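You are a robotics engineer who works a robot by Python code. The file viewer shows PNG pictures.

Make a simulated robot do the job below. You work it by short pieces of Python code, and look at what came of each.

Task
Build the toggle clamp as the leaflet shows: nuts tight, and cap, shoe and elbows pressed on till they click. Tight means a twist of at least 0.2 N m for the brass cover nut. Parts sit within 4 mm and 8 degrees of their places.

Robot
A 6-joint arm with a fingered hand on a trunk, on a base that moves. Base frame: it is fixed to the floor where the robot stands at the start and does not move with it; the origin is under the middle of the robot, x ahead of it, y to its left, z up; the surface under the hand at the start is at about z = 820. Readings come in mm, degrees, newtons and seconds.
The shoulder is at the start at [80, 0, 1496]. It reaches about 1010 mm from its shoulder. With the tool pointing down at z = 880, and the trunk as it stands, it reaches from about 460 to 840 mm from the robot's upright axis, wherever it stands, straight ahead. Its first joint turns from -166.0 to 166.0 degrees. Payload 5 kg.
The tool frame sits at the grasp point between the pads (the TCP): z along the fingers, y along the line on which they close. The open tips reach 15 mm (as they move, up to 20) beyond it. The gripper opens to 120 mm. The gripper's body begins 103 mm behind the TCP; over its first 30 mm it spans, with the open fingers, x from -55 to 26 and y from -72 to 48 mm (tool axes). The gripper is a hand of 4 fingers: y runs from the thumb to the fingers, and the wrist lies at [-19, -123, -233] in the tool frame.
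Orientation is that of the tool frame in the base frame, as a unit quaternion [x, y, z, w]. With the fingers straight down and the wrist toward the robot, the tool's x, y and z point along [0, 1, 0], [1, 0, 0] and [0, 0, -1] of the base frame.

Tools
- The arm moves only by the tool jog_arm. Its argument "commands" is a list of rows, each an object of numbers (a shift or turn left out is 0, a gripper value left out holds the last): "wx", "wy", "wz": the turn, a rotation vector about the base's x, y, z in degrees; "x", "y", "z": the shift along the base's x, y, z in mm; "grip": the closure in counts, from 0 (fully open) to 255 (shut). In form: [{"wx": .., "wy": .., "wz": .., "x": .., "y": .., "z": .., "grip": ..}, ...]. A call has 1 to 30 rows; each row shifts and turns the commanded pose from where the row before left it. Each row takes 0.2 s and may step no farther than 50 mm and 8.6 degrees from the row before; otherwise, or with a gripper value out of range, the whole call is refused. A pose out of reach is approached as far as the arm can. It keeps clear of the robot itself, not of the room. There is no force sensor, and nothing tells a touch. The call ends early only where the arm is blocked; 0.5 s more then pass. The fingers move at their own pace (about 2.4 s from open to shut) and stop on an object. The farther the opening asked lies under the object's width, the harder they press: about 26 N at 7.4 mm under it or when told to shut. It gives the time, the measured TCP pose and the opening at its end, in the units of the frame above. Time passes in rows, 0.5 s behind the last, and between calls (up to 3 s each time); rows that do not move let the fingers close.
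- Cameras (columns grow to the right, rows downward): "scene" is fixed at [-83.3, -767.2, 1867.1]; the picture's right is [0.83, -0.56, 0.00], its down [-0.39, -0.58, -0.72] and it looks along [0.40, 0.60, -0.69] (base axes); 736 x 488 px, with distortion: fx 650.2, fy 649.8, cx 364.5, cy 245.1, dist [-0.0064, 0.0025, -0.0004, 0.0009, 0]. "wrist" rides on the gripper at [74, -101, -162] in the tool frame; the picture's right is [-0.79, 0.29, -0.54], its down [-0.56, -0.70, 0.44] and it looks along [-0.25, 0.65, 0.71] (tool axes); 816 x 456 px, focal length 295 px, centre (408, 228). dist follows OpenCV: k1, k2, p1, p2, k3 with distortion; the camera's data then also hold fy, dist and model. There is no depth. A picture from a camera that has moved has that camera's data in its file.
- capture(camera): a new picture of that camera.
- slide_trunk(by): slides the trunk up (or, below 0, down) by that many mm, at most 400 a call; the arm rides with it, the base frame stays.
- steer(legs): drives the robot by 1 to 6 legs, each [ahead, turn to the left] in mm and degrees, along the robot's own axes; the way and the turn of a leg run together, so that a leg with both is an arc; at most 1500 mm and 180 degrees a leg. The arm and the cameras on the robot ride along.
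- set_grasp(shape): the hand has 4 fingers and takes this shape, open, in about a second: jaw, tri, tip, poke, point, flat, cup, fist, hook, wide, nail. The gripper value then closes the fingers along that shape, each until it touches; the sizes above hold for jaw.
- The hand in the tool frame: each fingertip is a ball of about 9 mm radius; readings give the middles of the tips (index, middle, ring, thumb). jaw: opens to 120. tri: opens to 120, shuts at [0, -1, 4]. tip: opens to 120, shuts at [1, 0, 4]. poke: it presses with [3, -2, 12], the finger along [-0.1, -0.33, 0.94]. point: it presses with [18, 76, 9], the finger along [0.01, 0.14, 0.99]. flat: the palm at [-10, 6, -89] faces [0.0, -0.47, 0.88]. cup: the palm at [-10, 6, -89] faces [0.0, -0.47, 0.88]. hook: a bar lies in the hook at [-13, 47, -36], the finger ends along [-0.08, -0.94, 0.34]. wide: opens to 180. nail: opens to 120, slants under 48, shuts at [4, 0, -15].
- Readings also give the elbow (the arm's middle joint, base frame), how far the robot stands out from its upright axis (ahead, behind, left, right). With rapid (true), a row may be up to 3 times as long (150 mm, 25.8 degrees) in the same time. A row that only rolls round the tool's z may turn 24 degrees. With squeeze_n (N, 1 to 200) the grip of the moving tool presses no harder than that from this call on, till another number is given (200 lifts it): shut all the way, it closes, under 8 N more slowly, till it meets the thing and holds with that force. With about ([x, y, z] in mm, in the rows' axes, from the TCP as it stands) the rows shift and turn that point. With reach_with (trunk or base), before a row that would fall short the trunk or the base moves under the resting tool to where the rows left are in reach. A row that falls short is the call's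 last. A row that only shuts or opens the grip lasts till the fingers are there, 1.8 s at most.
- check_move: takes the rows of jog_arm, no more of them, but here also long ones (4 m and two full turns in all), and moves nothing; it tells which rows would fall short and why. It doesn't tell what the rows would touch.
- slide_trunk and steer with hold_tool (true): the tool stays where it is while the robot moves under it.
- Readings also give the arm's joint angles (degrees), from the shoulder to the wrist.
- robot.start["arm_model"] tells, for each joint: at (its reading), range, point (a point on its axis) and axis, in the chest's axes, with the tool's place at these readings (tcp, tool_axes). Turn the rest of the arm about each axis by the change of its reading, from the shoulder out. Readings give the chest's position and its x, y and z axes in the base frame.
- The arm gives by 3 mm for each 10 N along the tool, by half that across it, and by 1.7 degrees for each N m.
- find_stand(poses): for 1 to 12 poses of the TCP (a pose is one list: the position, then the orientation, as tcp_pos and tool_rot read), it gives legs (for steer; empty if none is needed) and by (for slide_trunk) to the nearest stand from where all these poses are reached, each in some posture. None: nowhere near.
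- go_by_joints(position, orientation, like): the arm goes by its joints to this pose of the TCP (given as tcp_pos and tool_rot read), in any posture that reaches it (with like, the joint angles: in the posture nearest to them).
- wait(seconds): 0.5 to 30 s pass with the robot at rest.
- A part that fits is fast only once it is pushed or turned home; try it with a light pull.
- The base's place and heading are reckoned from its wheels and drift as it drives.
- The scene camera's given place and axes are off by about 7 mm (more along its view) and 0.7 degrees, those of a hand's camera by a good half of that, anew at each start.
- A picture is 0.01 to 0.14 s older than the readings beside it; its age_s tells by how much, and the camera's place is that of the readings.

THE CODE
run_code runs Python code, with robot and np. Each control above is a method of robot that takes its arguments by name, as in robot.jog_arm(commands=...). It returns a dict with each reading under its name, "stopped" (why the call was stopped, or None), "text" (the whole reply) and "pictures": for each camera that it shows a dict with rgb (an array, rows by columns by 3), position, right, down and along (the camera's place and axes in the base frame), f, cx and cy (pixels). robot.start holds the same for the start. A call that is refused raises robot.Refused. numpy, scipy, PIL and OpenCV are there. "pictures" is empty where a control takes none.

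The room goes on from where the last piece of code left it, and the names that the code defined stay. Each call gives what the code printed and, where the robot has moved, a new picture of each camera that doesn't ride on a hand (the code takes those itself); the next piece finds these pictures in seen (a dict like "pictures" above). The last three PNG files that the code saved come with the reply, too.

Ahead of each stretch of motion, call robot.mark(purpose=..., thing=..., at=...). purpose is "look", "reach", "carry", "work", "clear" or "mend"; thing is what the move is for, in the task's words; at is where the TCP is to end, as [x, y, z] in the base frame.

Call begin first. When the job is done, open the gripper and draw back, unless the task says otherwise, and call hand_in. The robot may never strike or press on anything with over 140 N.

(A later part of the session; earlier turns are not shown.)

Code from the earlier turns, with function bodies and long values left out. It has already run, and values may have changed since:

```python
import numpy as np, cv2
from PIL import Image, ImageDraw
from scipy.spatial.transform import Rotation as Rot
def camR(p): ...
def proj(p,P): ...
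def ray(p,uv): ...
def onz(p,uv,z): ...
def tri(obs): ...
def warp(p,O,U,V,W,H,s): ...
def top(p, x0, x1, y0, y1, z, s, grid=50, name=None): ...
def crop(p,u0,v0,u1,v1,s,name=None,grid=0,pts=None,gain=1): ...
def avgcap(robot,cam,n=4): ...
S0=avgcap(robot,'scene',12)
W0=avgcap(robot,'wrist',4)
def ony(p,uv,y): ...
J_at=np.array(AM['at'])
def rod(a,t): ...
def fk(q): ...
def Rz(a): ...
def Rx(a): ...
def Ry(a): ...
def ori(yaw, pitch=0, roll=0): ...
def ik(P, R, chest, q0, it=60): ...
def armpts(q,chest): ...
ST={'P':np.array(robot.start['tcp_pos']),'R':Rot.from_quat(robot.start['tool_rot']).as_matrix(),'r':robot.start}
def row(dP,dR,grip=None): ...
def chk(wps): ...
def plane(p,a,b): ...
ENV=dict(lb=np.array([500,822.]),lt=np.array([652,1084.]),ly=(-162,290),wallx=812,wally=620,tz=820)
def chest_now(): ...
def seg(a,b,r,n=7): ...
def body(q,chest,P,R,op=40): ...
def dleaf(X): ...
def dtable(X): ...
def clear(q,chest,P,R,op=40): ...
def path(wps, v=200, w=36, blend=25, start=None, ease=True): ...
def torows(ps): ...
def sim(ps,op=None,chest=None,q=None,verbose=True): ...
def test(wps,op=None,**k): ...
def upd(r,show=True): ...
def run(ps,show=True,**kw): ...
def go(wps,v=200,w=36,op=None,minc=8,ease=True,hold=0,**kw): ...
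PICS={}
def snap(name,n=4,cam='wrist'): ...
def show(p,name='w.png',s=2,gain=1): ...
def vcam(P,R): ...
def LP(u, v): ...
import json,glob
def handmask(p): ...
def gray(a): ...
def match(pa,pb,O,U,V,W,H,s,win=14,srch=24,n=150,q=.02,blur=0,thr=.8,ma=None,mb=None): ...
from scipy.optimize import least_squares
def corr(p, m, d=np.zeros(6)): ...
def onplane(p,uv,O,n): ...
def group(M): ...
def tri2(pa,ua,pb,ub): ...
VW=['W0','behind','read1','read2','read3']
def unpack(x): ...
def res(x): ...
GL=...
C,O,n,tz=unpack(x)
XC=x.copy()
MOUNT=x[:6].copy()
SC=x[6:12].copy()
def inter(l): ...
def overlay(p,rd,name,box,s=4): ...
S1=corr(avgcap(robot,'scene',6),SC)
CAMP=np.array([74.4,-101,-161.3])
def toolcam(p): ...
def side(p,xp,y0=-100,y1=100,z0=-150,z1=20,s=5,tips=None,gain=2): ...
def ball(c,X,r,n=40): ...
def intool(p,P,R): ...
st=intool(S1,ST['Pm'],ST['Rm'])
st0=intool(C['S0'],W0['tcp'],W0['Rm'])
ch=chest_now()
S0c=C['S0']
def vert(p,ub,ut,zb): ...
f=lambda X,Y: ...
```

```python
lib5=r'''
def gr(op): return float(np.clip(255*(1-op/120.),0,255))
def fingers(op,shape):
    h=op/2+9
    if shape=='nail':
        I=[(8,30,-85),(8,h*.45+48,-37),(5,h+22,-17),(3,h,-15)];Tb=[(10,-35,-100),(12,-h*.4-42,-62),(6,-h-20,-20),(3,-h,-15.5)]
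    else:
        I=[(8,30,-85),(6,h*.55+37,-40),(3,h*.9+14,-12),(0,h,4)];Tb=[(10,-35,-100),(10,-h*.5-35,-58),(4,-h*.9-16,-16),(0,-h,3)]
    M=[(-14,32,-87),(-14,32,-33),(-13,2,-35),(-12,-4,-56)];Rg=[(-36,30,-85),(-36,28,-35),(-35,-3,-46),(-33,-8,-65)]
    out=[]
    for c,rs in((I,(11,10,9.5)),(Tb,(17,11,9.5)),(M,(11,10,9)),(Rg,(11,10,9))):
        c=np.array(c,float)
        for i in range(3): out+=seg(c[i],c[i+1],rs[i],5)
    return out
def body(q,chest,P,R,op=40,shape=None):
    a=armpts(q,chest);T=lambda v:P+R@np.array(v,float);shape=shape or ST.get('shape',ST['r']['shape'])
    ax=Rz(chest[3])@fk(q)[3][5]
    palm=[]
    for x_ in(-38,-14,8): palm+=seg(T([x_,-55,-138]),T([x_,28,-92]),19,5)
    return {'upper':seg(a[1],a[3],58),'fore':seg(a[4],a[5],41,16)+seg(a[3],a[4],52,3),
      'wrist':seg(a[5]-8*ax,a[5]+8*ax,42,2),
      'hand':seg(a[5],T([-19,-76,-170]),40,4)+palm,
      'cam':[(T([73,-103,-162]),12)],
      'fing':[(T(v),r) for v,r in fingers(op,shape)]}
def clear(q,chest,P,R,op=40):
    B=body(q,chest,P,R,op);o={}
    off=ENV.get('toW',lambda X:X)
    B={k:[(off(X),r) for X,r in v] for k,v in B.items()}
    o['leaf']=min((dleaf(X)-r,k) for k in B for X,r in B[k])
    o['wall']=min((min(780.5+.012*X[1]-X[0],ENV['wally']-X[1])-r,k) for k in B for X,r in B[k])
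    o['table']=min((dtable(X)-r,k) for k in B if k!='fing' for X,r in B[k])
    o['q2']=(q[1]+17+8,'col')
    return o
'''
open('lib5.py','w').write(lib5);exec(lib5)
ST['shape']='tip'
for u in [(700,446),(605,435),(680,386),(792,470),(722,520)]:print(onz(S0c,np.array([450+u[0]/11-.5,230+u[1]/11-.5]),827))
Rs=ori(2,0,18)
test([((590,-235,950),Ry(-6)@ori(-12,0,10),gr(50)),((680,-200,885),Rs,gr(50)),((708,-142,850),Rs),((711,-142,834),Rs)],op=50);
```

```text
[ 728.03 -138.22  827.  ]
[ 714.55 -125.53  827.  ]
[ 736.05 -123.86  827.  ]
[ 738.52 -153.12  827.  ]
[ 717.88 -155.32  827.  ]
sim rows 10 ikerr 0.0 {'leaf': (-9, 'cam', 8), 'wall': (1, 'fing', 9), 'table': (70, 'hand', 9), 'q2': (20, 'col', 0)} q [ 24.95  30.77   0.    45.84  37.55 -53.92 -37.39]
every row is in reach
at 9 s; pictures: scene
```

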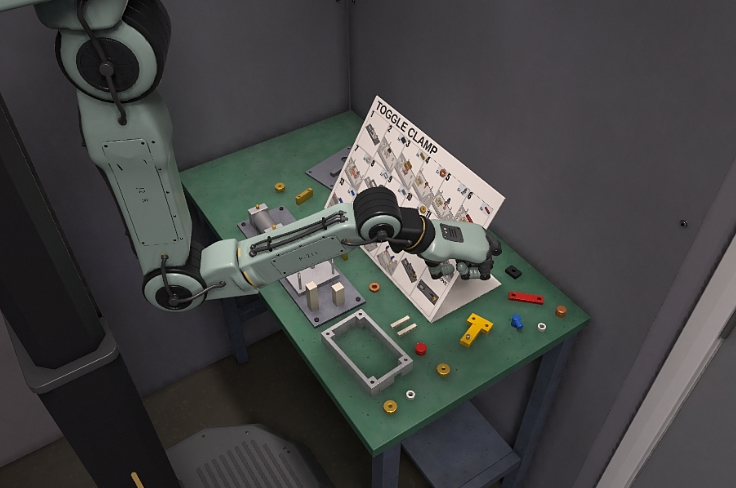

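```python
for k in PICS:
    if 'stands out' in PICS[k].get('read',{}): print(k,PICS[k]['read']['stands out'],PICS[k]['position'],PICS[k]['read']['robot x, y, heading'],armpts(np.array(PICS[k]['read']['joint angles']),chest_now())[5])
print(ST['r']['text'])
ch=chest_now()
for yaw in (5.6,12):
  for pitch in (-6,0,6):
    for roll in (10,18,24,30):
        R=ori(yaw,pitch,roll);P=np.array([714,-146,830])-R@np.array([0,0,3.5]);q,e=ik(P,R,ch,J_at)
        print(yaw,pitch,roll,round(e),{k:(round(v[0]),v[1]) for k,v in clear(q,ch,P,R,46).items()},P+R@CAMP)
```

```text
behind [753.0, 296.0, 405.0, 338.0] [ 695.4  374.1 1286.1] [1.9, -1.9, 0.1] [ 610.11  334.22 1358.23]
read1 [595.0, 296.0, 338.0, 338.0] [ 442.6  237.2 1129.4] [1.9, -1.9, 0.1] [ 364.13  165.78 1182.43]
read2 [593.0, 296.0, 338.0, 338.0] [ 439.9   72.9 1127.2] [1.9, -1.9, 0.1] [ 361.78    0.82 1182.39]
read3 [593.0, 296.0, 338.0, 338.0] [ 439.5  -71.7 1128.3] [1.9, -1.9, 0.1] [ 361.88 -144.28 1183.16]
t: 9.1
tcp_pos: [531.3, -185.3, 985.4]
tool_rot: [0.85, 0.513, 0.103, 0.065]
opening: 35.2
shape: nail
fingertips: [[3.3, 26.6, -15.2], [-11.6, -3.6, -55.5], [-32.9, -8.1, -65.4], [2.7, -27.2, -15.7]]
joint angles: [27.3, -7.1, 0.0, 119.9, 4.8, -63.2, 2.5]
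elbow: [68.0, 4.0, 1089.4]
joints allow a turn about the tool's z of: [90.0, -110.0]
trunk travel left (down, up): [-775.0, 65.0]
robot x, y, heading: [1.9, -1.9, 0.1]
stands out: [593.0, 296.0, 338.0, 338.0]
chest position: [0.7, 0.9, 1495.8]
chest axes: [[1.0, 0.0, 0.0001], [0.0, 1.0, 0.0], [-0.0001, 0.0, 1.0]]
5.6 -6 10 0 {'leaf': (-10, 'cam'), 'wall': (4, 'fing'), 'table': (80, 'hand'), 'q2': (51, 'col')} [ 591.45 -113.15  993.7 ]
5.6 -6 18 0 {'leaf': (-9, 'cam'), 'wall': (3, 'fing'), 'table': (72, 'hand'), 'q2': (56, 'col')} [ 593.4  -137.9   998.18]
5.6 -6 24 0 {'leaf': (-4, 'cam'), 'wall': (3, 'fing'), 'table': (64, 'hand'), 'q2': (61, 'col')} [ 595.13 -156.71  999.27]
5.6 -6 30 21 {'leaf': (15, 'cam'), 'wall': (2, 'fing'), 'table': (56, 'hand'), 'q2': (66, 'col')} [ 597.07 -175.52  998.38]
5.6 0 10 0 {'leaf': (-5, 'cam'), 'wall': (-1, 'fing'), 'table': (77, 'hand'), 'q2': (55, 'col')} [ 609.12 -111.42 1005.22]
5.6 0 18 0 {'leaf': (-5, 'cam'), 'wall': (-1, 'fing'), 'table': (69, 'hand'), 'q2': (59, 'col')} [ 611.55 -136.12 1009.72]
5.6 0 24 0 {'leaf': (-2, 'cam'), 'wall': (-2, 'fing'), 'table': (62, 'hand'), 'q2': (66, 'col')} [ 613.39 -154.92 1010.81]
5.6 0 30 12 {'leaf': (15, 'cam'), 'wall': (-2, 'fing'), 'table': (54, 'hand'), 'q2': (66, 'col')} [ 615.24 -173.74 1009.92]
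5.6 6 10 0 {'leaf': (7, 'cam'), 'wall': (-5, 'fing'), 'table': (74, 'hand'), 'q2': (59, 'col')} [ 627.9  -109.58 1014.81]
5.6 6 18 0 {'leaf': (7, 'cam'), 'wall': (-6, 'fing'), 'table': (66, 'hand'), 'q2': (64, 'col')} [ 630.79 -134.23 1019.3 ]
5.6 6 24 3 {'leaf': (9, 'cam'), 'wall': (-6, 'fing'), 'table': (58, 'hand'), 'q2': (76, 'col')} [ 632.75 -153.02 1020.38]
5.6 6 30 20 {'leaf': (20, 'cam'), 'wall': (-6, 'fing'), 'table': (50, 'hand'), 'q2': (68, 'col')} [ 634.5  -171.85 1019.49]
12 -6 10 0 {'leaf': (-7, 'cam'), 'wall': (5, 'fing'), 'table': (80, 'hand'), 'q2': (54, 'col')} [ 588.55 -127.02  993.7 ]
12 -6 18 0 {'leaf': (-8, 'cam'), 'wall': (3, 'fing'), 'table': (72, 'hand'), 'q2': (61, 'col')} [ 593.25 -151.39  998.18]
12 -6 24 5 {'leaf': (9, 'cam'), 'wall': (2, 'fing'), 'table': (64, 'hand'), 'q2': (77, 'col')} [ 597.07 -169.9   999.27]
12 -6 30 21 {'leaf': (28, 'cam'), 'wall': (1, 'fing'), 'table': (56, 'hand'), 'q2': (63, 'col')} [ 601.09 -188.37  998.38]
12 0 10 0 {'leaf': (-7, 'cam'), 'wall': (0, 'fing'), 'table': (77, 'hand'), 'q2': (58, 'col')} [ 605.92 -123.32 1005.22]
12 0 18 0 {'leaf': (-5, 'cam'), 'wall': (-1, 'fing'), 'table': (69, 'hand'), 'q2': (65, 'col')} [ 611.08 -147.6  1009.72]
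12 0 24 11 {'leaf': (8, 'cam'), 'wall': (-2, 'fing'), 'table': (62, 'hand'), 'q2': (68, 'col')} [ 615.01 -166.08 1010.81]
12 0 30 26 {'leaf': (27, 'cam'), 'wall': (-3, 'fing'), 'table': (54, 'hand'), 'q2': (66, 'col')} [ 618.94 -184.57 1009.92]
12 6 10 0 {'leaf': (4, 'cam'), 'wall': (-4, 'fing'), 'table': (74, 'hand'), 'q2': (62, 'col')} [ 624.38 -119.4  1014.81]
12 6 18 0 {'leaf': (6, 'cam'), 'wall': (-5, 'fing'), 'table': (66, 'hand'), 'q2': (73, 'col')} [ 630.   -143.58 1019.3 ]
12 6 24 18 {'leaf': (13, 'cam'), 'wall': (-6, 'fing'), 'table': (58, 'hand'), 'q2': (69, 'col')} [ 634.04 -162.04 1020.38]
12 6 30 34 {'leaf': (29, 'cam'), 'wall': (-7, 'fing'), 'table': (50, 'hand'), 'q2': (69, 'col')} [ 637.88 -180.55 1019.49]
at 9 s; pictures: none, as the robot has not moved
```

```python
ims=[]
for f_,k in [('051','read1'),('083','read3'),('040','behind')]:
    p=dict(S1,rgb=np.array(Image.open('pics/%s_scene.png'%f_).convert('RGB')));P,R=PICS[k]['tcp'],PICS[k]['Rm'];c=proj(p,P+R@np.array([20,-50,-130]))
    pts=proj(p,P+np.array(PICS[k]['read']['fingertips']+[[-19,-123,-233],[74,-101,-162]])@R.T)
    ims.append(crop(p,c[0]-65,c[1]-50,c[0]+68,c[1]+58,6,pts=pts,gain=1.6))
M=Image.new('RGB',(1600,1300))
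for i,im in enumerate(ims):M.paste(im,((i%2)*800,(i//2)*650))
M.save('c.png')
```

```text
at 9 s; pictures: c.png
```

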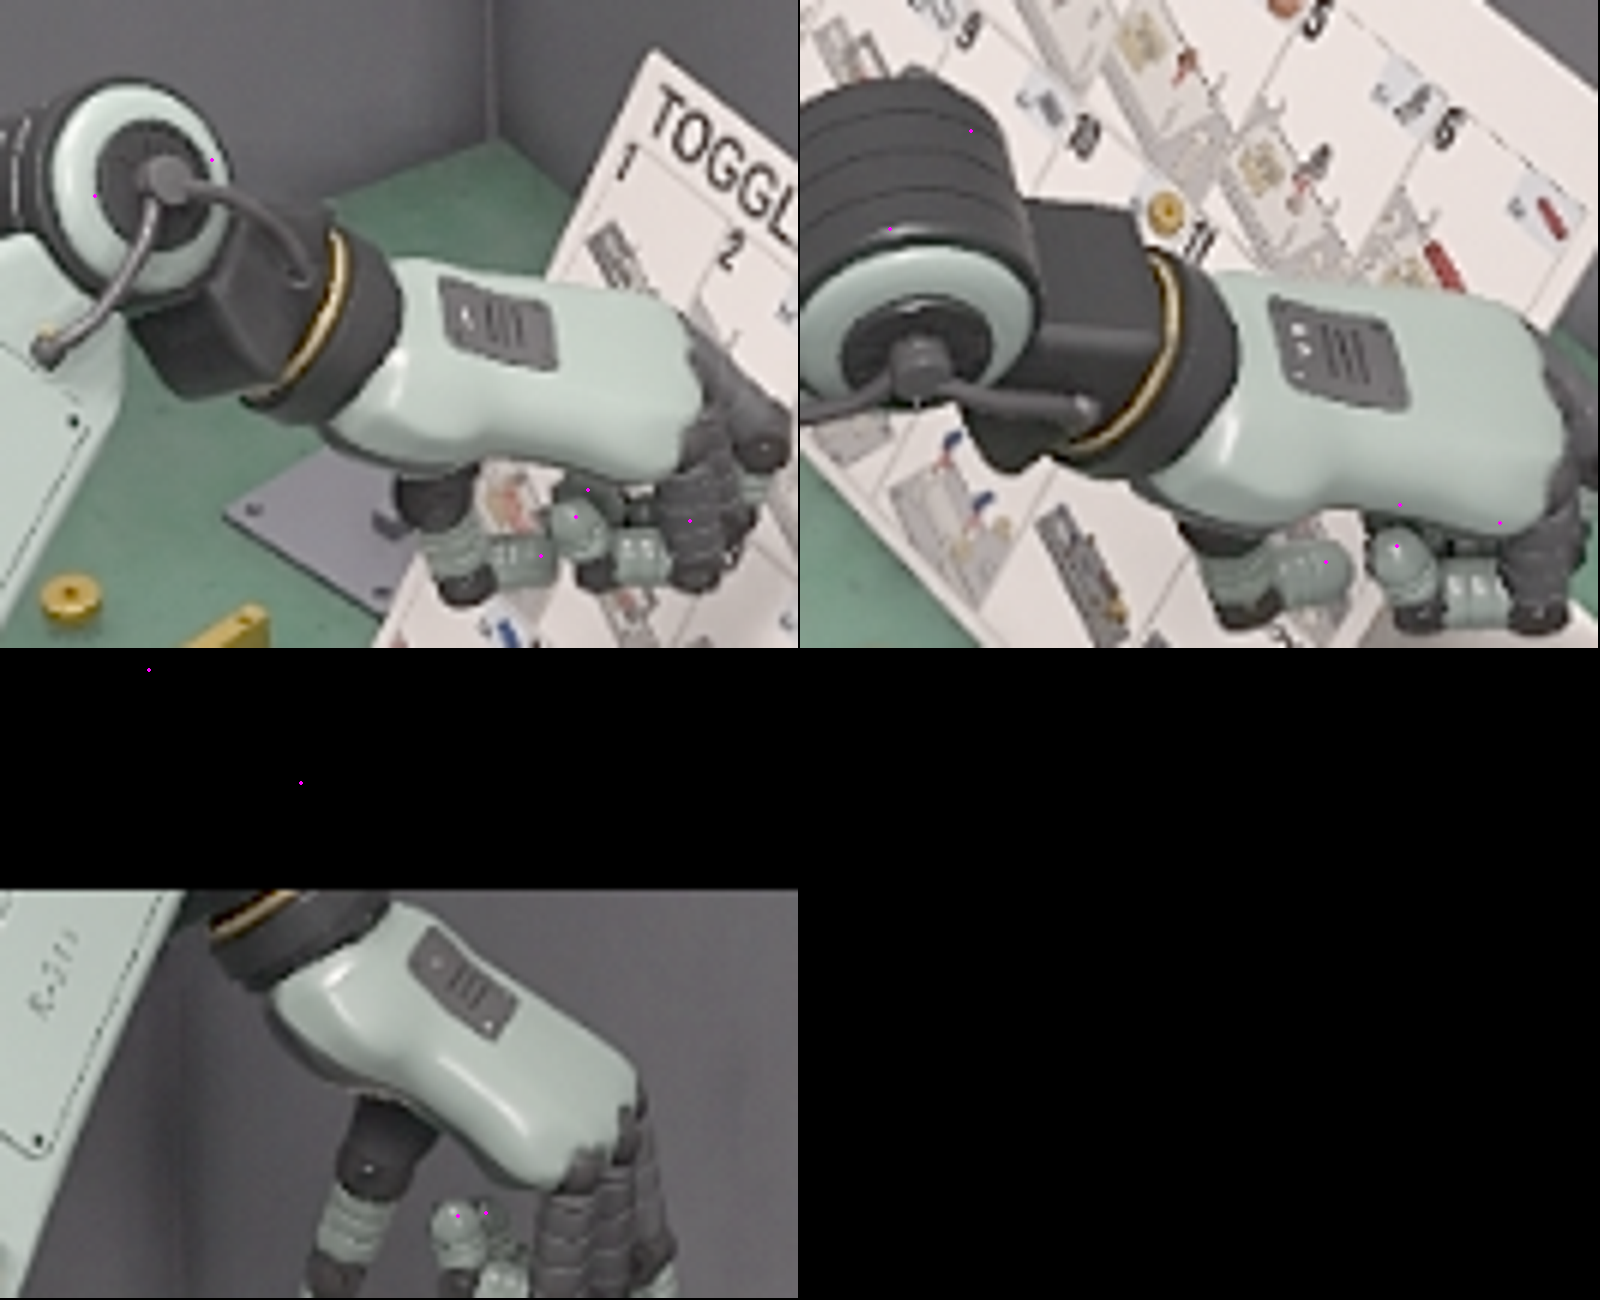

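```python
lib5=lib5.replace("'cam':[(T([73,-103,-162]),12)]","'cam':[(T([75,-108,-168]),22),(T([30,-95,-168]),15)]");open('lib5.py','w').write(lib5);exec(lib5)
ch=chest_now();ch[2]=1320
q,e=ik(ST['P'],ST['R'],ch,np.array(ST['r']['joint angles']));print(q,e)
Rs=ori(95.6,0,-9)
ps=path([((585,-255,935),ori(30,0,0)),((690,-205,880),ori(85,0,-9)),((726,-140,870),Rs),((726,-139,833),Rs)]);sim(ps,50,ch,q)
for p_,r_,g in ps:
    q,e=ik(p_,r_,ch,q);print(p_,q,{k:(round(v[0]),v[1]) for k,v in clear(q,ch,p_,r_,50).items()})
ps=path([((726,-139,860),Rs),((690,-215,880),ori(90,0,-9)),((500,-230,925),ori(90,0,-9)),((360,0,930),ori(90,0,-9)),((342,164,900),ori(90,0,-9)),((342,164,860),ori(90,0,-9))],start=(np.array([726,-139,833.]),Rs));sim(ps,30,ch,q)
```

```text
[ 27.35   7.91   0.   138.16   4.3  -96.46   5.4 ] 4.978349521960742e-05
sim rows 21 ikerr 0.0 {'leaf': (29, 'fore', 20), 'wall': (12, 'hand', 20), 'table': (63, 'upper', 2), 'q2': (33, 'col', 0)} q [  22.4    54.46    0.     33.82   36.62  -98.54 -118.75]
[ 533.93 -187.55  983.18] [ 28.42   8.46   0.   137.22   6.43 -96.56   3.24] {'leaf': (46, 'fing'), 'wall': (191, 'fing'), 'table': (65, 'upper'), 'q2': (33, 'col')}
[ 539.37 -194.74  978.04] [ 31.15  10.18   0.   134.3   12.08 -97.12  -2.79] {'leaf': (47, 'fing'), 'wall': (183, 'fing'), 'table': (63, 'upper'), 'q2': (35, 'col')}
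[ 545.46 -202.78  972.3 ] [ 33.65  12.36   0.   130.61  17.7  -98.14  -9.4 ] {'leaf': (50, 'fing'), 'wall': (174, 'fing'), 'table': (63, 'upper'), 'q2': (37, 'col')}
[ 551.87 -211.25  966.25] [ 35.72  14.88   0.   126.31  22.82 -99.56 -16.21] {'leaf': (51, 'fing'), 'wall': (166, 'fing'), 'table': (64, 'upper'), 'q2': (40, 'col')}
[ 557.96 -219.29  960.51] [  37.19   17.43    0.    121.85   26.93 -101.14  -22.58] {'leaf': (53, 'fing'), 'wall': (159, 'fing'), 'table': (67, 'upper'), 'q2': (42, 'col')}
[ 564.38 -227.76  954.46] [  38.28   20.25    0.    116.81   30.47 -102.98  -29.23] {'leaf': (55, 'fing'), 'wall': (152, 'fing'), 'table': (73, 'upper'), 'q2': (45, 'col')}
[ 570.47 -235.8   948.71] [  38.94   23.03    0.    111.73   33.11 -104.84  -35.55] {'leaf': (59, 'fing'), 'wall': (147, 'fing'), 'table': (82, 'upper'), 'q2': (48, 'col')}
[ 576.56 -243.85  942.97] [  39.29   25.89    0.    106.38   35.06 -106.73  -41.92] {'leaf': (60, 'hand'), 'wall': (142, 'fing'), 'table': (92, 'upper'), 'q2': (51, 'col')}
[ 583.64 -250.91  936.82] [  39.28   28.8     0.    100.65   36.46 -108.48  -48.67] {'leaf': (62, 'hand'), 'wall': (133, 'hand'), 'table': (103, 'upper'), 'q2': (54, 'col')}
[ 593.81 -250.47  930.47] [  38.62   30.83    0.     95.93   37.7  -109.06  -54.98] {'leaf': (58, 'hand'), 'wall': (121, 'hand'), 'table': (111, 'upper'), 'q2': (56, 'col')}
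[ 607.17 -244.44  923.39] [  37.49   32.5     0.     91.45   39.05 -108.95  -61.59] {'leaf': (50, 'hand'), 'wall': (108, 'hand'), 'table': (119, 'upper'), 'q2': (57, 'col')}
[ 620.07 -238.3   916.63] [  36.34   34.23    0.     86.95   40.05 -108.9   -68.02] {'leaf': (45, 'hand'), 'wall': (96, 'hand'), 'table': (126, 'upper'), 'q2': (59, 'col')}
[ 633.65 -231.83  909.52] [  35.07   36.26    0.     81.88   40.74 -108.93  -74.99] {'leaf': (43, 'hand'), 'wall': (85, 'hand'), 'table': (136, 'upper'), 'q2': (61, 'col')}
[ 646.55 -225.69  902.76] [  33.82   38.4     0.     76.69   41.02 -108.96  -81.8 ] {'leaf': (44, 'hand'), 'wall': (74, 'hand'), 'table': (146, 'upper'), 'q2': (63, 'col')}
[ 659.45 -219.55  896.  ] [  32.53   40.78    0.     71.07   40.93 -108.93  -88.82] {'leaf': (48, 'hand'), 'wall': (64, 'hand'), 'table': (147, 'hand'), 'q2': (66, 'col')}
[ 673.03 -213.08  888.89] [  31.13   43.58    0.     64.59   40.39 -108.71  -96.49] {'leaf': (54, 'hand'), 'wall': (55, 'hand'), 'table': (139, 'hand'), 'q2': (69, 'col')}
[ 686.49 -204.14  882.31] [  29.55   46.47    0.     57.96   39.52 -108.17 -103.61] {'leaf': (61, 'hand'), 'wall': (46, 'hand'), 'table': (132, 'hand'), 'q2': (71, 'col')}
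[ 703.57 -180.11  876.3 ] [  26.71   49.39    0.     51.27   38.58 -106.95 -109.07] {'leaf': (68, 'hand'), 'wall': (32, 'hand'), 'table': (126, 'hand'), 'q2': (74, 'col')}
[ 719.32 -151.93  866.91] [  23.73   52.13    0.     44.24   37.7  -104.61 -113.24] {'leaf': (45, 'fore'), 'wall': (19, 'hand'), 'table': (117, 'hand'), 'q2': (77, 'col')}
[ 725.72 -139.81  844.52] [  22.48   53.91    0.     36.88   36.87 -100.55 -117.22] {'leaf': (31, 'fore'), 'wall': (12, 'hand'), 'table': (94, 'hand'), 'q2': (79, 'col')}
[ 726. -139.  833.] [  22.4    54.46    0.     33.82   36.62  -98.54 -118.75] {'leaf': (29, 'fore'), 'wall': (12, 'hand'), 'table': (83, 'hand'), 'q2': (79, 'col')}
sim rows 22 ikerr 151.6 {'leaf': (14, 'fing', 6), 'wall': (13, 'hand', 0), 'table': (63, 'upper', 13), 'q2': (13, 'col', 21)} q [  -9.36  -11.57    0.    139.74   37.15 -108.28  -65.31]
at 9 s; pictures: none, as the robot has not moved
```

```python
def resync(r):
    ST['P']=np.array(r['tcp_pos']);ST['R']=Rot.from_quat(r['tool_rot']).as_matrix();return upd(r)
robot.mark(purpose='reach',thing='black slider',at=[727,-139,833])
upd(robot.set_grasp(shape='tip'));print(ST['r']['fingertips'])
r=robot.slide_trunk(by=-176,hold_tool=True);upd(r)
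```

```text
t 10.0 tcp [ 531.6 -185.2  985.4] err [-0.4 -0.2  0.4] [-0.33  0.02  0.18] open 107.6 q [27.2, -7.1, 0.0, 119.9, 4.6, -63.2, 2.6] chest [0.8, 0.8, 1495.8]  
[[0.3, 65.7, 3.4], [-11.6, -3.6, -55.5], [-32.9, -8.1, -65.4], [0.2, -68.2, 1.5]]
t 13.2 tcp [ 532.9 -185.4  986.8] err [ 0.9 -0.4  1.8] [-0.33  0.02  0.18] open 109.3 q [27.2, 7.8, 0.0, 138.0, 4.2, -96.1, 5.1] chest [0.3, -1.3, 1322.9]
at 13 s; pictures: scene
```

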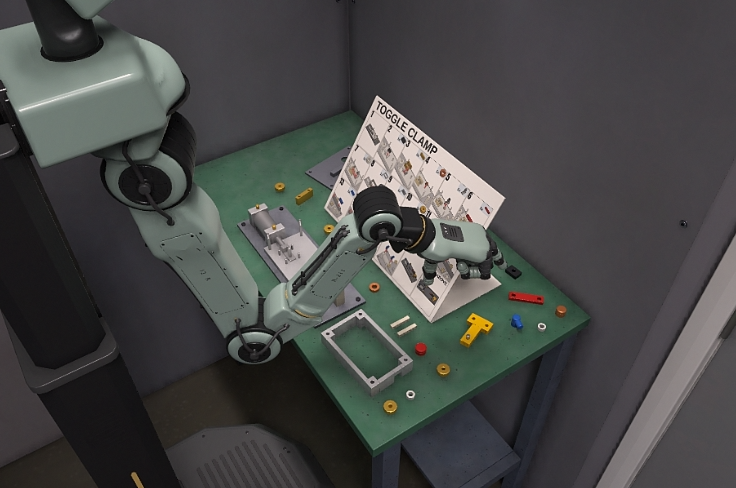

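```python
ST['P']=ST['P']+np.array([1,0,1.4])
Rs=ori(95.6,0,-9)
go([((585,-255,935),ori(30,0,0),gr(70)),((690,-205,885),ori(85,0,-9),gr(46)),((722,-145,868),Rs,gr(46))],op=70,hold=1)
def cam(name,n=4):
    p=snap(name,n);return corr(p,MOUNT)
c=cam('sl1',6);show(c,gain=1.3);print(ST['r']['fingertips'])
top(c,660,790,-240,-40,827,6,grid=10,name='top.png');
```

```text
sim rows 21 ikerr 0.0 {'leaf': (39, 'fore', 19), 'wall': (16, 'hand', 20), 'table': (65, 'upper', 2), 'q2': (33, 'col', 0)} q [  22.81   53.02    0.     42.14   37.4  -104.29 -114.85]
t 20.0 tcp [ 721.7 -144.4  866.7] err [-0.3  0.6 -1.3] [ 0.03 -0.18  0.03] open 44.3 q [23.0, 52.9, 0.0, 42.4, 37.4, -104.3, -115.0] chest [0.3, -1.3, 1322.9]  
[[0.3, 31.9, 4.5], [-11.6, -3.6, -55.5], [-33.5, -8.2, -65.8], [0.6, -32.8, 4.3]]
at 20 s; pictures: scene, w.png, top.png
```

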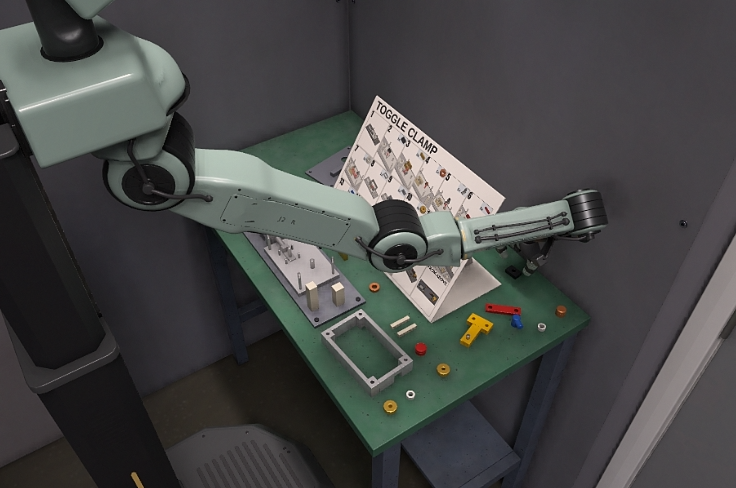

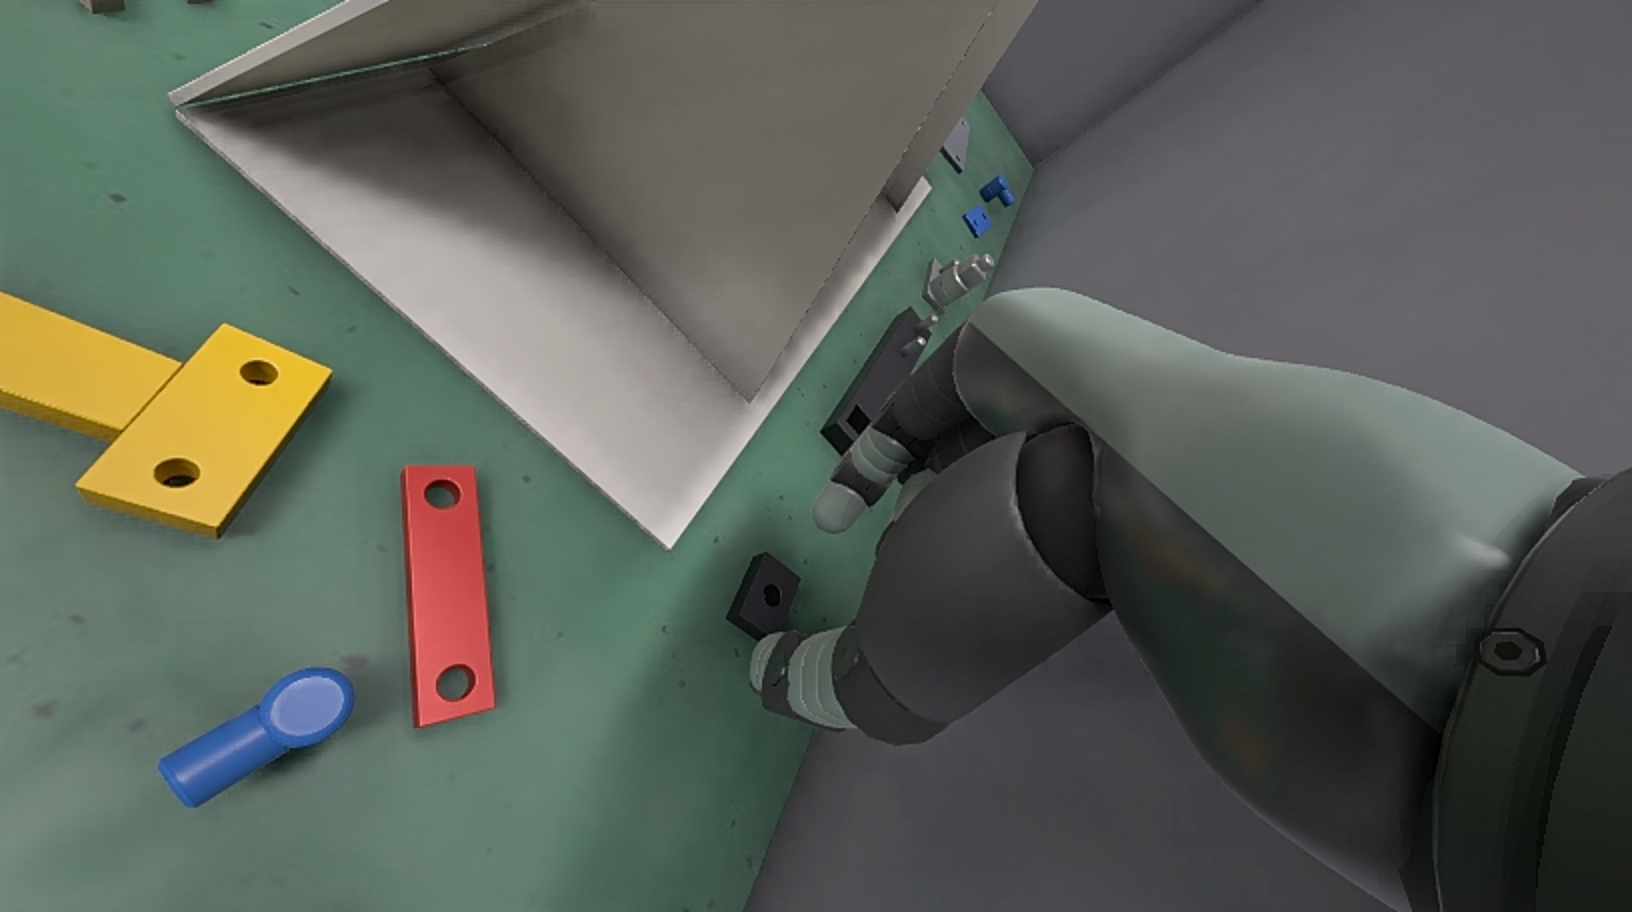

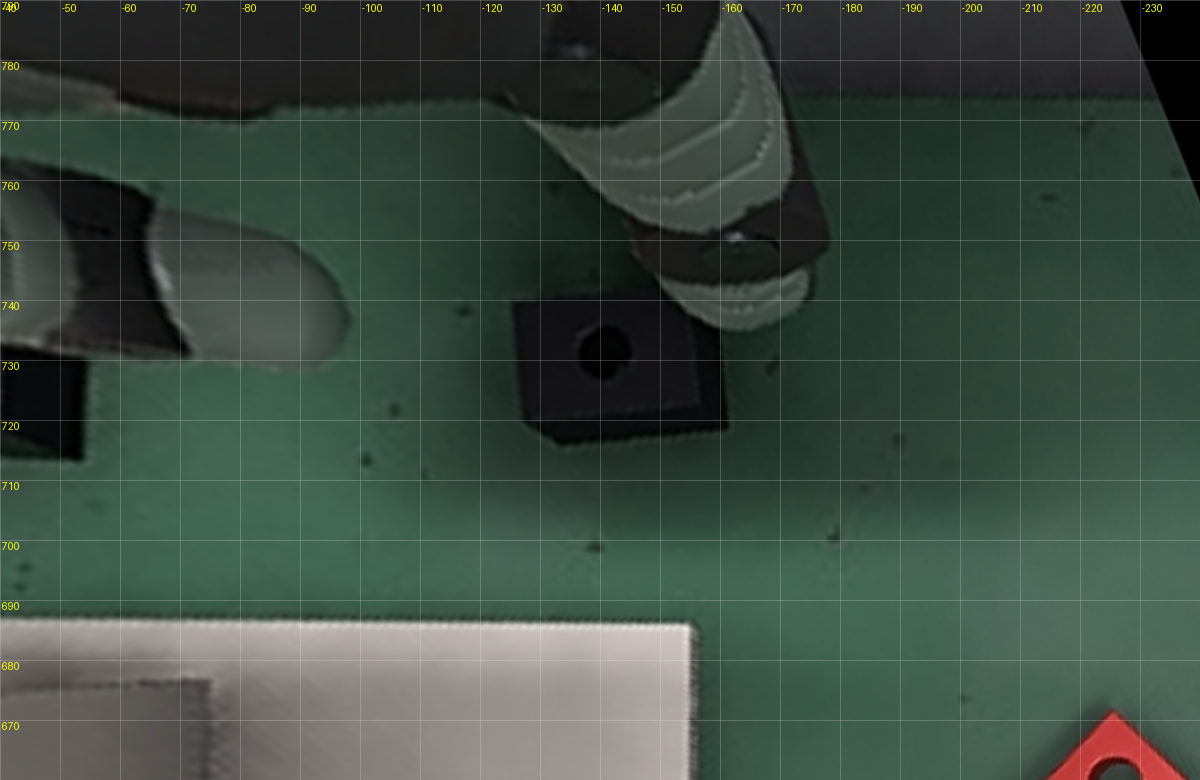

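```python
lib6=r'''
from scipy import ndimage as ndi
from scipy.spatial import cKDTree
def specks(p,zt=821,thr=.03,x0=235,x1=785,y0=-325,y1=605,s=1.5):
    O=[x1,y1,zt];U=[0,-1,0];V=[-1,0,0]
    a=warp(p,O,U,V,y1-y0,x1-x0,s).astype(np.float32)
    val=warp(dict(p,rgb=np.pad(np.ones(np.array(p['rgb'].shape[:2])-6,np.uint8)*255,3)),O,U,V,y1-y0,x1-x0,s)>250
    m=cv2.medianBlur(a.astype(np.uint8),9).astype(np.float32)+1
    green=val&(m[...,1]>1.16*m[...,0])&(m[...,1]>1.04*m[...,2])&(m[...,1]<1.6*m[...,2])&(m[...,1]>35)
    green=cv2.erode(green.astype(np.uint8),np.ones((15,15)))>0
    g=np.log(a[...,1]+8);sg=1.3*s
    d=cv2.GaussianBlur(g,(0,0),2.4*sg)-cv2.GaussianBlur(g,(0,0),sg)
    pk=(d==ndi.maximum_filter(d,9))&(d>thr)&green;out=[]
    for y,x in zip(*np.nonzero(pk)):
        dxx=d[y,x+2]-2*d[y,x]+d[y,x-2];dyy=d[y+2,x]-2*d[y,x]+d[y-2,x];dxy=(d[y+2,x+2]+d[y-2,x-2]-d[y+2,x-2]-d[y-2,x+2])/4
        Hh=np.array([[dxx,dxy],[dxy,dyy]]);ev=np.linalg.eigvalsh(-Hh)
        if ev[0]<=0 or ev[1]/ev[0]>3.5:continue
        o=-np.linalg.solve(Hh/4,[(d[y,x+1]-d[y,x-1])/2,(d[y+1,x]-d[y-1,x])/2])
        X=np.array([x1-(y+o[1])/s,y1-(x+o[0])/s,zt]);uv=proj(p,X)
        mm=max(np.linalg.norm(onz(p,uv+k,zt)-X) for k in([1,0],[0,1]))
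        if mm<(4 if 'dist' in p else 2.6): out.append(np.r_[uv,d[y,x],mm])
    return np.array(out).reshape(-1,4)
'''
open('lib6.py','w').write(lib6);exec(lib6)
PICS['S1']=avgcap(robot,'scene',16)
C['sl1']=c;C['S1']=corr(PICS['S1'],SC)
SP={}
im=top(C['S0'],220,820,-340,620,821,1.7,grid=0);d=ImageDraw.Draw(im)
for k,col in zip(['S0','W0','behind','read1','read2','read3','sl1'],['white','red','cyan','yellow','orange','magenta','blue']):
    SP[k]=specks(C[k],thr=.012 if k[0]=='S' else .02);print(k,len(SP[k]))
    for X in onz(C[k],SP[k][:,:2],821):
        u,v=(620-X[1])*1.7,(820-X[0])*1.7;d.ellipse([u-2,v-2,u+2,v+2],outline=col)
im.save('top.png')
dd=np.abs(PICS['S1']['rgb'].astype(int)-S0['rgb']).max(2);Image.fromarray(np.clip(dd*4,0,255).astype(np.uint8)).resize((1472,976)).save('a.png')
```

```text
Traceback (most recent call last):
  File "code25", line 31, in <module>
    SP[k]=specks(C[k],thr=.012 if k[0]=='S' else .02);print(k,len(SP[k]))
          ~~~~~~^^^^^^^^^^^^^^^^^^^^^^^^^^^^^^^^^^^^^
IndexError: index 826 is out of bounds for axis 0 with size 825
at 20 s; pictures: none, as the robot has not moved
```

```python
lib6=lib6.replace("np.ones((15,15)))>0","np.ones((15,15)),borderType=cv2.BORDER_CONSTANT,borderValue=0)>0");open('lib6.py','w').write(lib6);exec(lib6)
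im=top(C['S0'],220,820,-340,620,821,1.7,grid=0);d=ImageDraw.Draw(im)
for k,col in zip(['S0','W0','behind','read1','read2','read3','sl1'],['white','red','cyan','yellow','orange','magenta','blue']):
    SP[k]=specks(C[k],thr=.012 if k[0]=='S' else .02);print(k,len(SP[k]))
    for X in onz(C[k],SP[k][:,:2],821):
        u,v=(620-X[1])*1.7,(820-X[0])*1.7;d.ellipse([u-2,v-2,u+2,v+2],outline=col)
im.save('top.png')
dd=np.abs(PICS['S1']['rgb'].astype(int)-S0['rgb']).max(2);Image.fromarray(np.clip(dd*4,0,255).astype(np.uint8)).resize((1472,976)).save('a.png')
```

```text
S0 209
W0 72
behind 53
read1 30
read2 13
read3 24
sl1 31
at 20 s; pictures: top.png, a.png
```

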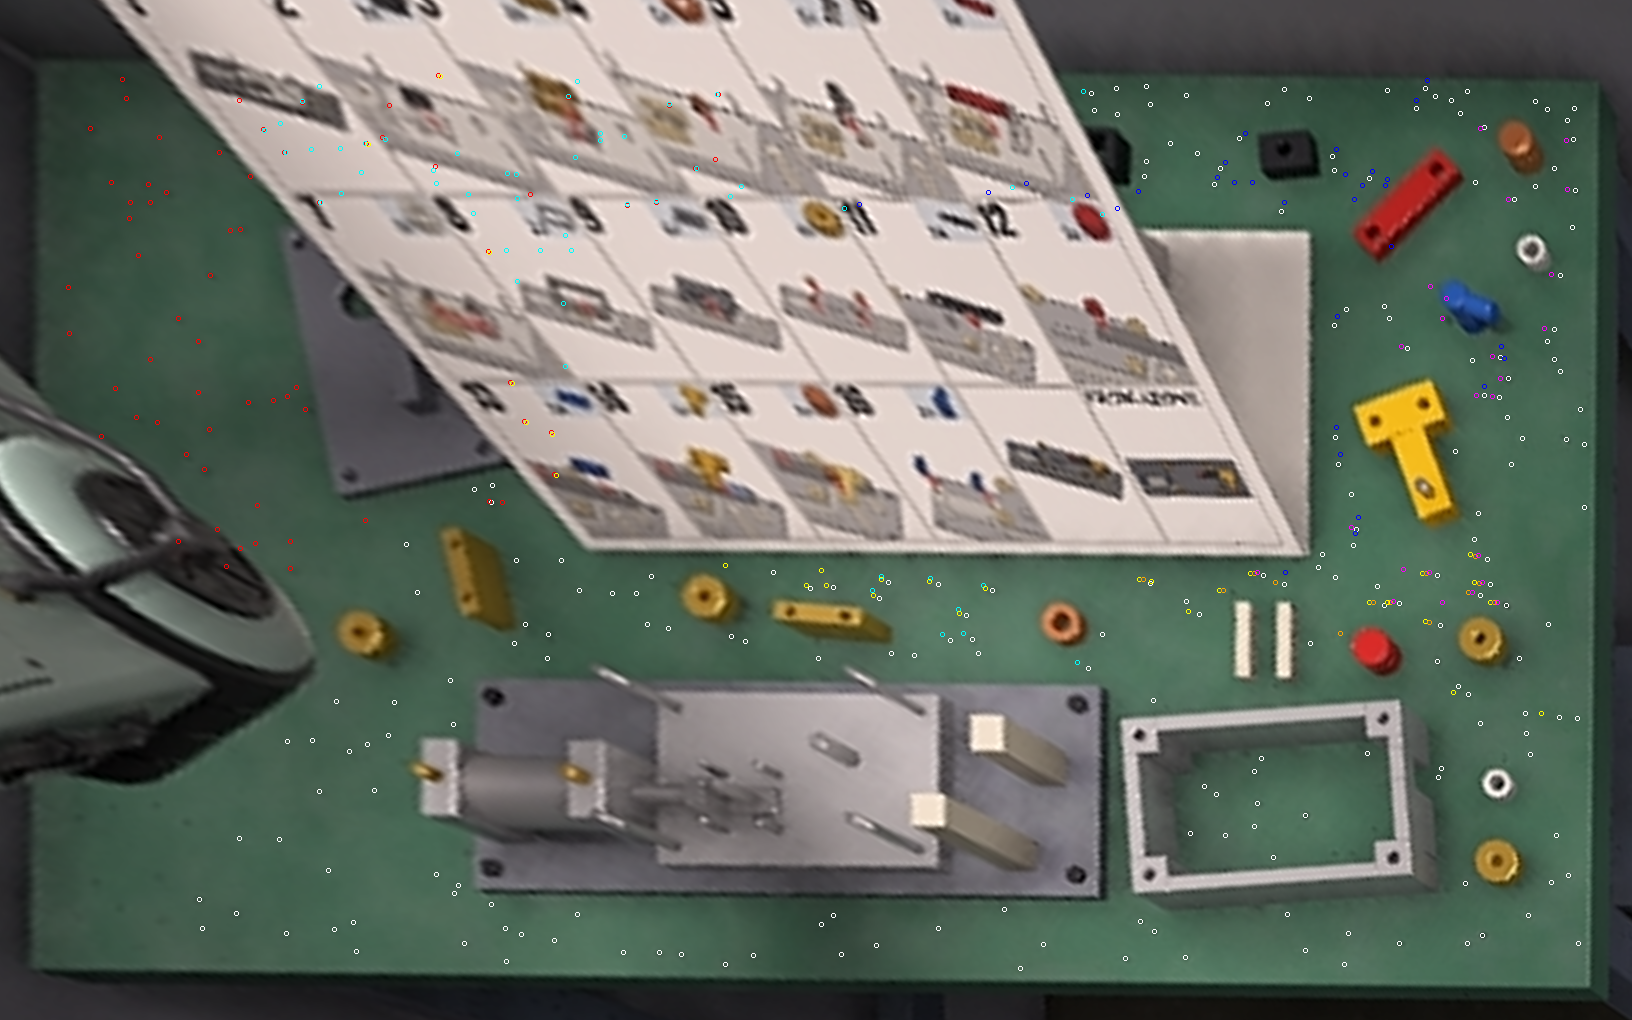

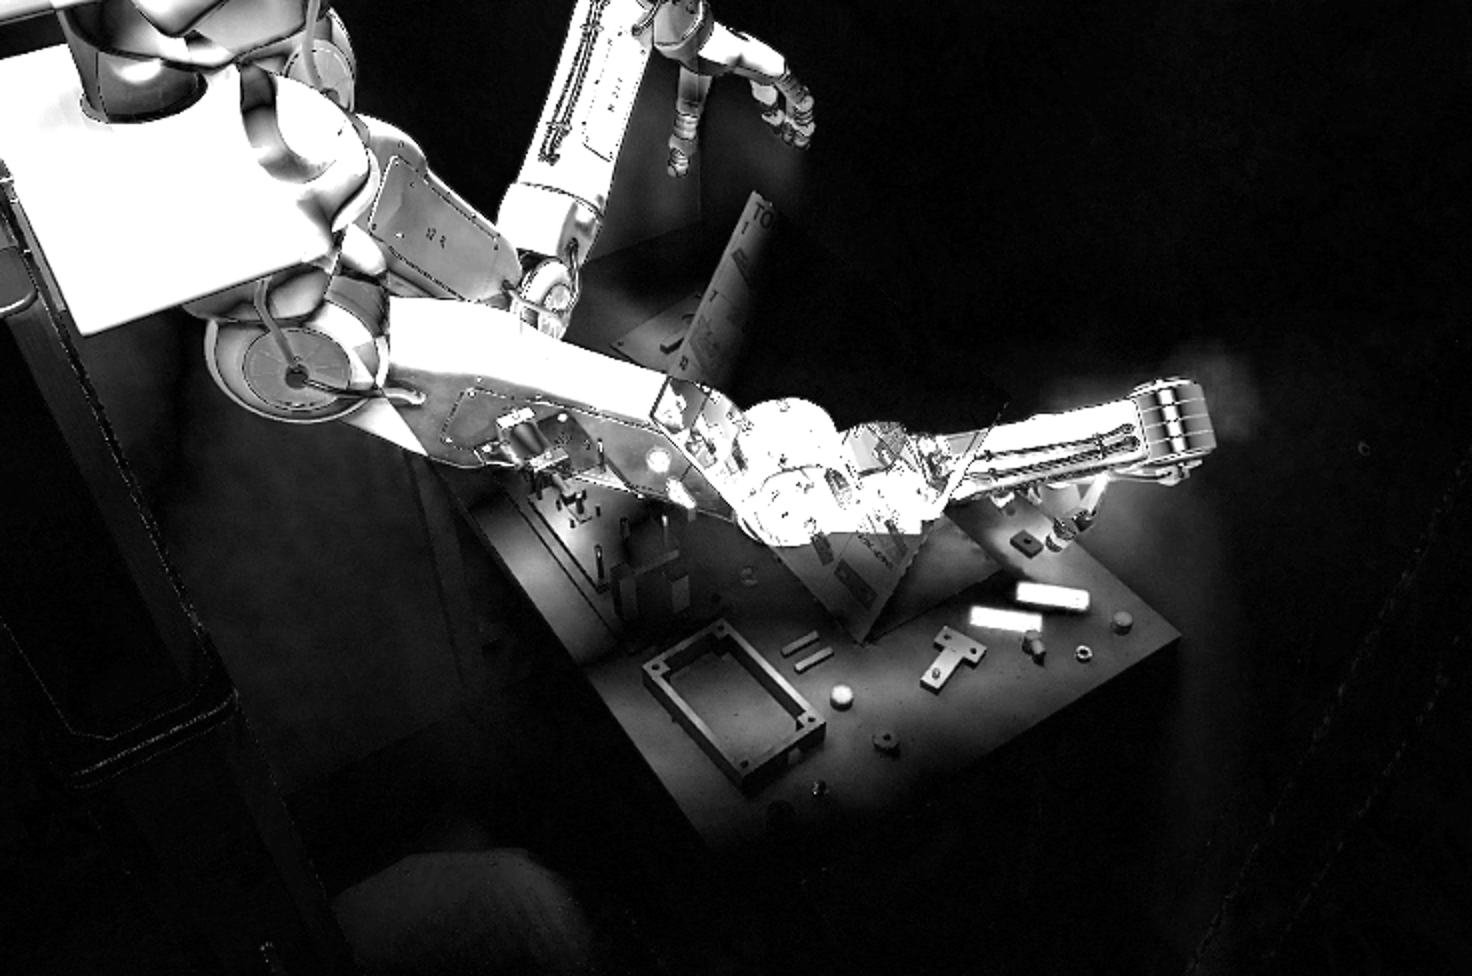

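```python
lib7=r'''
def se(p,s):
    # s: (dx,dy,dz,dth deg) about (400,100): reported frame -> world
    R=Rz(s[3]);c=np.array([400,100,0.])
    return dict(p,position=R@(p['position']-c)+c+np.array(s[:3]),right=R@p['right'],down=R@p['down'],along=R@p['along'])
def toW(X,s=None):
    s=B['seg'][ST['seg']] if s is None else s;c=np.array([400,100,0.]);return Rz(s[3])@(np.asarray(X,float)-c)+c+np.array(s[:3])
def toB(X,s=None):
    s=B['seg'][ST['seg']] if s is None else s;c=np.array([400,100,0.]);return Rz(-s[3])@(np.asarray(X,float)-c-np.array(s[:3]))+c
def CW(k,b=None):
    b=B if b is None else b;p=PICS[k]
    if 'dist' in p: return corr(p,b['scene'])
    return se(corr(p,b['mount'],b['d'].get(k,np.zeros(6))),b['seg'][p.get('seg',0)])
def vote(X,M,rad=12,tol=1.6):
    if len(X)==0:return np.zeros(2),0
    T=cKDTree(M);D=np.array([M[j]-x for x in X for j in T.query_ball_point(x,rad)])
    if len(D)==0:return np.zeros(2),0
    n=np.array([(np.linalg.norm(D-d,axis=1)<tol).sum() for d in D]);d=D[n.argmax()]
    return D[np.linalg.norm(D-d,axis=1)<tol].mean(0),n.max()
def associate(rad=0,tol=1.8):
    M=np.zeros((0,2));Wt=np.zeros(0);obs=[]
    for k in SP:
        if len(SP[k])==0:continue
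        X=onz(CW(k),SP[k][:,:2],B['tz'])[:,:2];w=1/SP[k][:,3]**2
        if rad and len(M):
            d,n=vote(X,M,rad,2);X=X+d*(n>=4)
        if len(M):dd,j=cKDTree(M).query(X)
        else: dd=np.full(len(X),99.);j=np.zeros(len(X),int)
        for i in range(len(X)):
            if dd[i]<tol: t=j[i];M[t]=(M[t]*Wt[t]+X[i]*w[i])/(Wt[t]+w[i]);Wt[t]+=w[i]
            else: t=len(M);M=np.r_[M,X[i:i+1]];Wt=np.r_[Wt,w[i]]
            obs.append((k,i,t))
    cnt=np.bincount([o[2] for o in obs]);B['map']=M;B['cnt']=cnt
    return [o for o in obs if cnt[o[2]]>1]
def bundle(obs,free=None,glob=True,verbose=True):
    keys=[k for k in SP if 'dist' not in PICS[k]];free=keys if free is None else free
    segs=sorted({PICS[k].get('seg',0) for k in free}-{0})
    G={}
    for k,i,t in obs:G.setdefault(k,[]).append((i,t))
    data=[]
    for k,v in G.items():
        v=np.array(v);c=CW(k);uv=SP[k][v[:,0],:2];X=onz(c,uv,B['tz'])
        J=np.stack([proj(c,X+[1,0,0])-uv,proj(c,X+[0,1,0])-uv],-1)
        Wm=np.linalg.inv(np.linalg.inv(np.einsum('nij,nik->njk',J,J))*.25**2+np.eye(2)*.15**2)
        data.append((k,uv,v[:,1],Wm,np.linalg.cholesky(Wm).transpose(0,2,1)))
    nt=len(B['map']);A=np.zeros((nt,2,2))+1e-9*np.eye(2)
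    for k,uv,t,Wm,L in data:np.add.at(A,t,Wm)
    Ai=np.linalg.inv(A)
    x0=np.r_[(np.r_[B['mount'],B['scene'],B['tz'],B['leaf']] if glob else []),np.array([B['d'].get(k,np.zeros(6)) for k in free]).ravel(),np.array([B['seg'][s] for s in segs]).ravel()]
    def unp(x):
        b=dict(B,d=dict(B['d']),seg=dict(B['seg']));i=0
        if glob:b.update(mount=x[:6],scene=x[6:12],tz=x[12],leaf=x[13:16]);i=16
        for k in free:b['d'][k]=x[i:i+6];i+=6
        for s in segs:b['seg'][s]=x[i:i+4];i+=4
        return b
    def f(x):
        b=unp(x);Cc={k:CW(k,b) for k in SP};Xs=[];S=np.zeros((nt,2))
        for k,uv,t,Wm,L in data:
            X=onz(Cc[k],uv,b['tz'])[:,:2];Xs.append(X);np.add.at(S,t,np.einsum('nij,nj->ni',Wm,X))
        Mm=np.einsum('nij,nj->ni',Ai,S)
        r=[np.einsum('nij,nj->ni',L,X-Mm[t]).ravel() for X,(k,uv,t,Wm,L) in zip(Xs,data)]
        if glob:
            n=Rz(b['leaf'][1])@Ry(b['leaf'][2])@np.array([-.865,0,.502]);n/=np.linalg.norm(n);O=LP(215,150)+b['leaf'][0]*n
            for (a,c),g in GL.items(): r.append(((proj(Cc[c],onplane(Cc[a],g[:,:2],O,n))-g[:,2:])/.3).ravel())
        for tr in MAN.values():
            ob=[(Cc[k],uv) for k,uv in tr if k in Cc]
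            if len(ob)>1 and (glob or any(k in free for k,uv in tr)):
                X=tri_w(ob);r+=[(proj(c,X)-uv)/.4 for c,uv in ob]
        r=np.concatenate(r);r=np.sign(r)*np.sqrt(4*np.log1p(r*r/4))
        pr=[b['d'][k]/np.array([.45,.45,.45,.09,.09,.09]) for k in free]+[b['seg'][s]/np.array([30,30,.4,3]) for s in segs]
        if glob:pr+=[b['mount'][:3]/3,b['mount'][3:]/.4,b['scene'][:3]/8,b['scene'][3:]/.7,[(b['tz']-TZP[0])/TZP[1]],b['leaf']/50]
        return np.concatenate([r]+pr)
    s=least_squares(f,x0,max_nfev=15);B.update(unp(s.x));sd=np.sqrt(np.diag(np.linalg.inv(s.jac.T@s.jac)))
    if verbose:
        print('obs',{k:len(v) for k,v in G.items() if k in free or glob},'rms %.2f'%np.sqrt(np.mean(s.fun**2)))
        if glob:print('mount',B['mount'],sd[:6],'tz %.2f +-%.2f'%(B['tz'],sd[12]),'\nscene',B['scene'],B['leaf'])
        for k in free[-6:]:print(' ',k,B['d'][k])
        for g in segs:print(' seg',g,B['seg'][g])
def tri_w(ob):
    X=None
    for it in range(2):
        A=np.zeros((3,3));b=np.zeros(3)
        for p,uv in ob:
            d=ray(p,uv);M=np.eye(3)-np.outer(d,d)
            if X is not None:M=M*(p['f']/np.linalg.norm(X-p['position']))**2
            A+=M;b+=M@p['position']
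        X=np.linalg.solve(A,b)
    return X
'''
open('lib7.py','w').write(lib7);exec(lib7)
B=dict(mount=MOUNT.copy(),scene=SC.copy(),tz=822.,leaf=XC[12:15].copy(),d={k:XC[16+6*i:22+6*i].copy() for i,k in enumerate(VW)},seg={0:np.zeros(4)});ST['seg']=0
MAN={};TZP=(820,5)
bundle(associate(8,2.5));bundle(associate(0,2));bundle(associate(0,1.8))
```

```text
obs {'S0': 29, 'W0': 22, 'behind': 21, 'read1': 22, 'read2': 11, 'read3': 17, 'sl1': 14} rms 0.49
mount [ 1.71  0.85 -3.3  -0.16 -0.39 -0.03] [1.   1.14 1.55 0.07 0.07 0.08] tz 820.18 +-1.96 
scene [ 5.94 -5.03 11.16 -0.76 -0.24  0.03] [ 6.39 -0.46 -0.16]
  W0 [ 0.51  0.31  0.16  0.05  0.06 -0.04]
  behind [-0.27 -0.18 -0.32 -0.04 -0.03  0.05]
  read1 [-0.86  0.65  0.15 -0.01  0.03 -0.06]
  read2 [ 0.56 -0.33 -0.19 -0.04 -0.07  0.  ]
  read3 [ 0.23 -0.22  0.    0.02  0.01  0.01]
  sl1 [-0.14 -0.21  0.12  0.02 -0.02  0.03]
obs {'S0': 49, 'W0': 23, 'behind': 29, 'read1': 27, 'read2': 12, 'read3': 19, 'sl1': 20} rms 0.46
mount [ 1.73  0.82 -3.47 -0.16 -0.39 -0.03] [0.99 1.11 1.53 0.06 0.06 0.07] tz 820.24 +-1.94 
scene [ 5.66 -5.76 10.9  -0.79 -0.23  0.04] [ 6.5  -0.47 -0.16]
  W0 [ 0.46  0.29  0.2   0.05  0.06 -0.03]
  behind [-0.3  -0.17 -0.32 -0.04 -0.03  0.05]
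  read1 [-0.86  0.7   0.18 -0.01  0.03 -0.06]
  read2 [ 0.55 -0.3  -0.16 -0.04 -0.07  0.  ]
  read3 [ 0.25 -0.22  0.02  0.02  0.01 -0.  ]
  sl1 [-0.06 -0.27  0.01  0.02 -0.01  0.04]
obs {'S0': 50, 'W0': 22, 'behind': 27, 'read1': 27, 'read2': 12, 'read3': 19, 'sl1': 20} rms 0.44
mount [ 1.69  0.9  -3.39 -0.16 -0.39 -0.03] [0.99 1.11 1.53 0.06 0.06 0.07] tz 820.11 +-1.94 
scene [ 5.63 -5.57 10.94 -0.78 -0.23  0.03] [ 6.43 -0.47 -0.16]
  W0 [ 0.46  0.25  0.17  0.05  0.06 -0.03]
  behind [-0.31 -0.12 -0.25 -0.03 -0.04  0.05]
  read1 [-0.87  0.68  0.17 -0.01  0.03 -0.05]
  read2 [ 0.52 -0.32 -0.19 -0.04 -0.06  0.  ]
  read3 [ 0.29 -0.22  0.03  0.02  0.   -0.  ]
  sl1 [-0.05 -0.25 -0.01  0.02 -0.01  0.04]
at 20 s; pictures: none, as the robot has not moved
```

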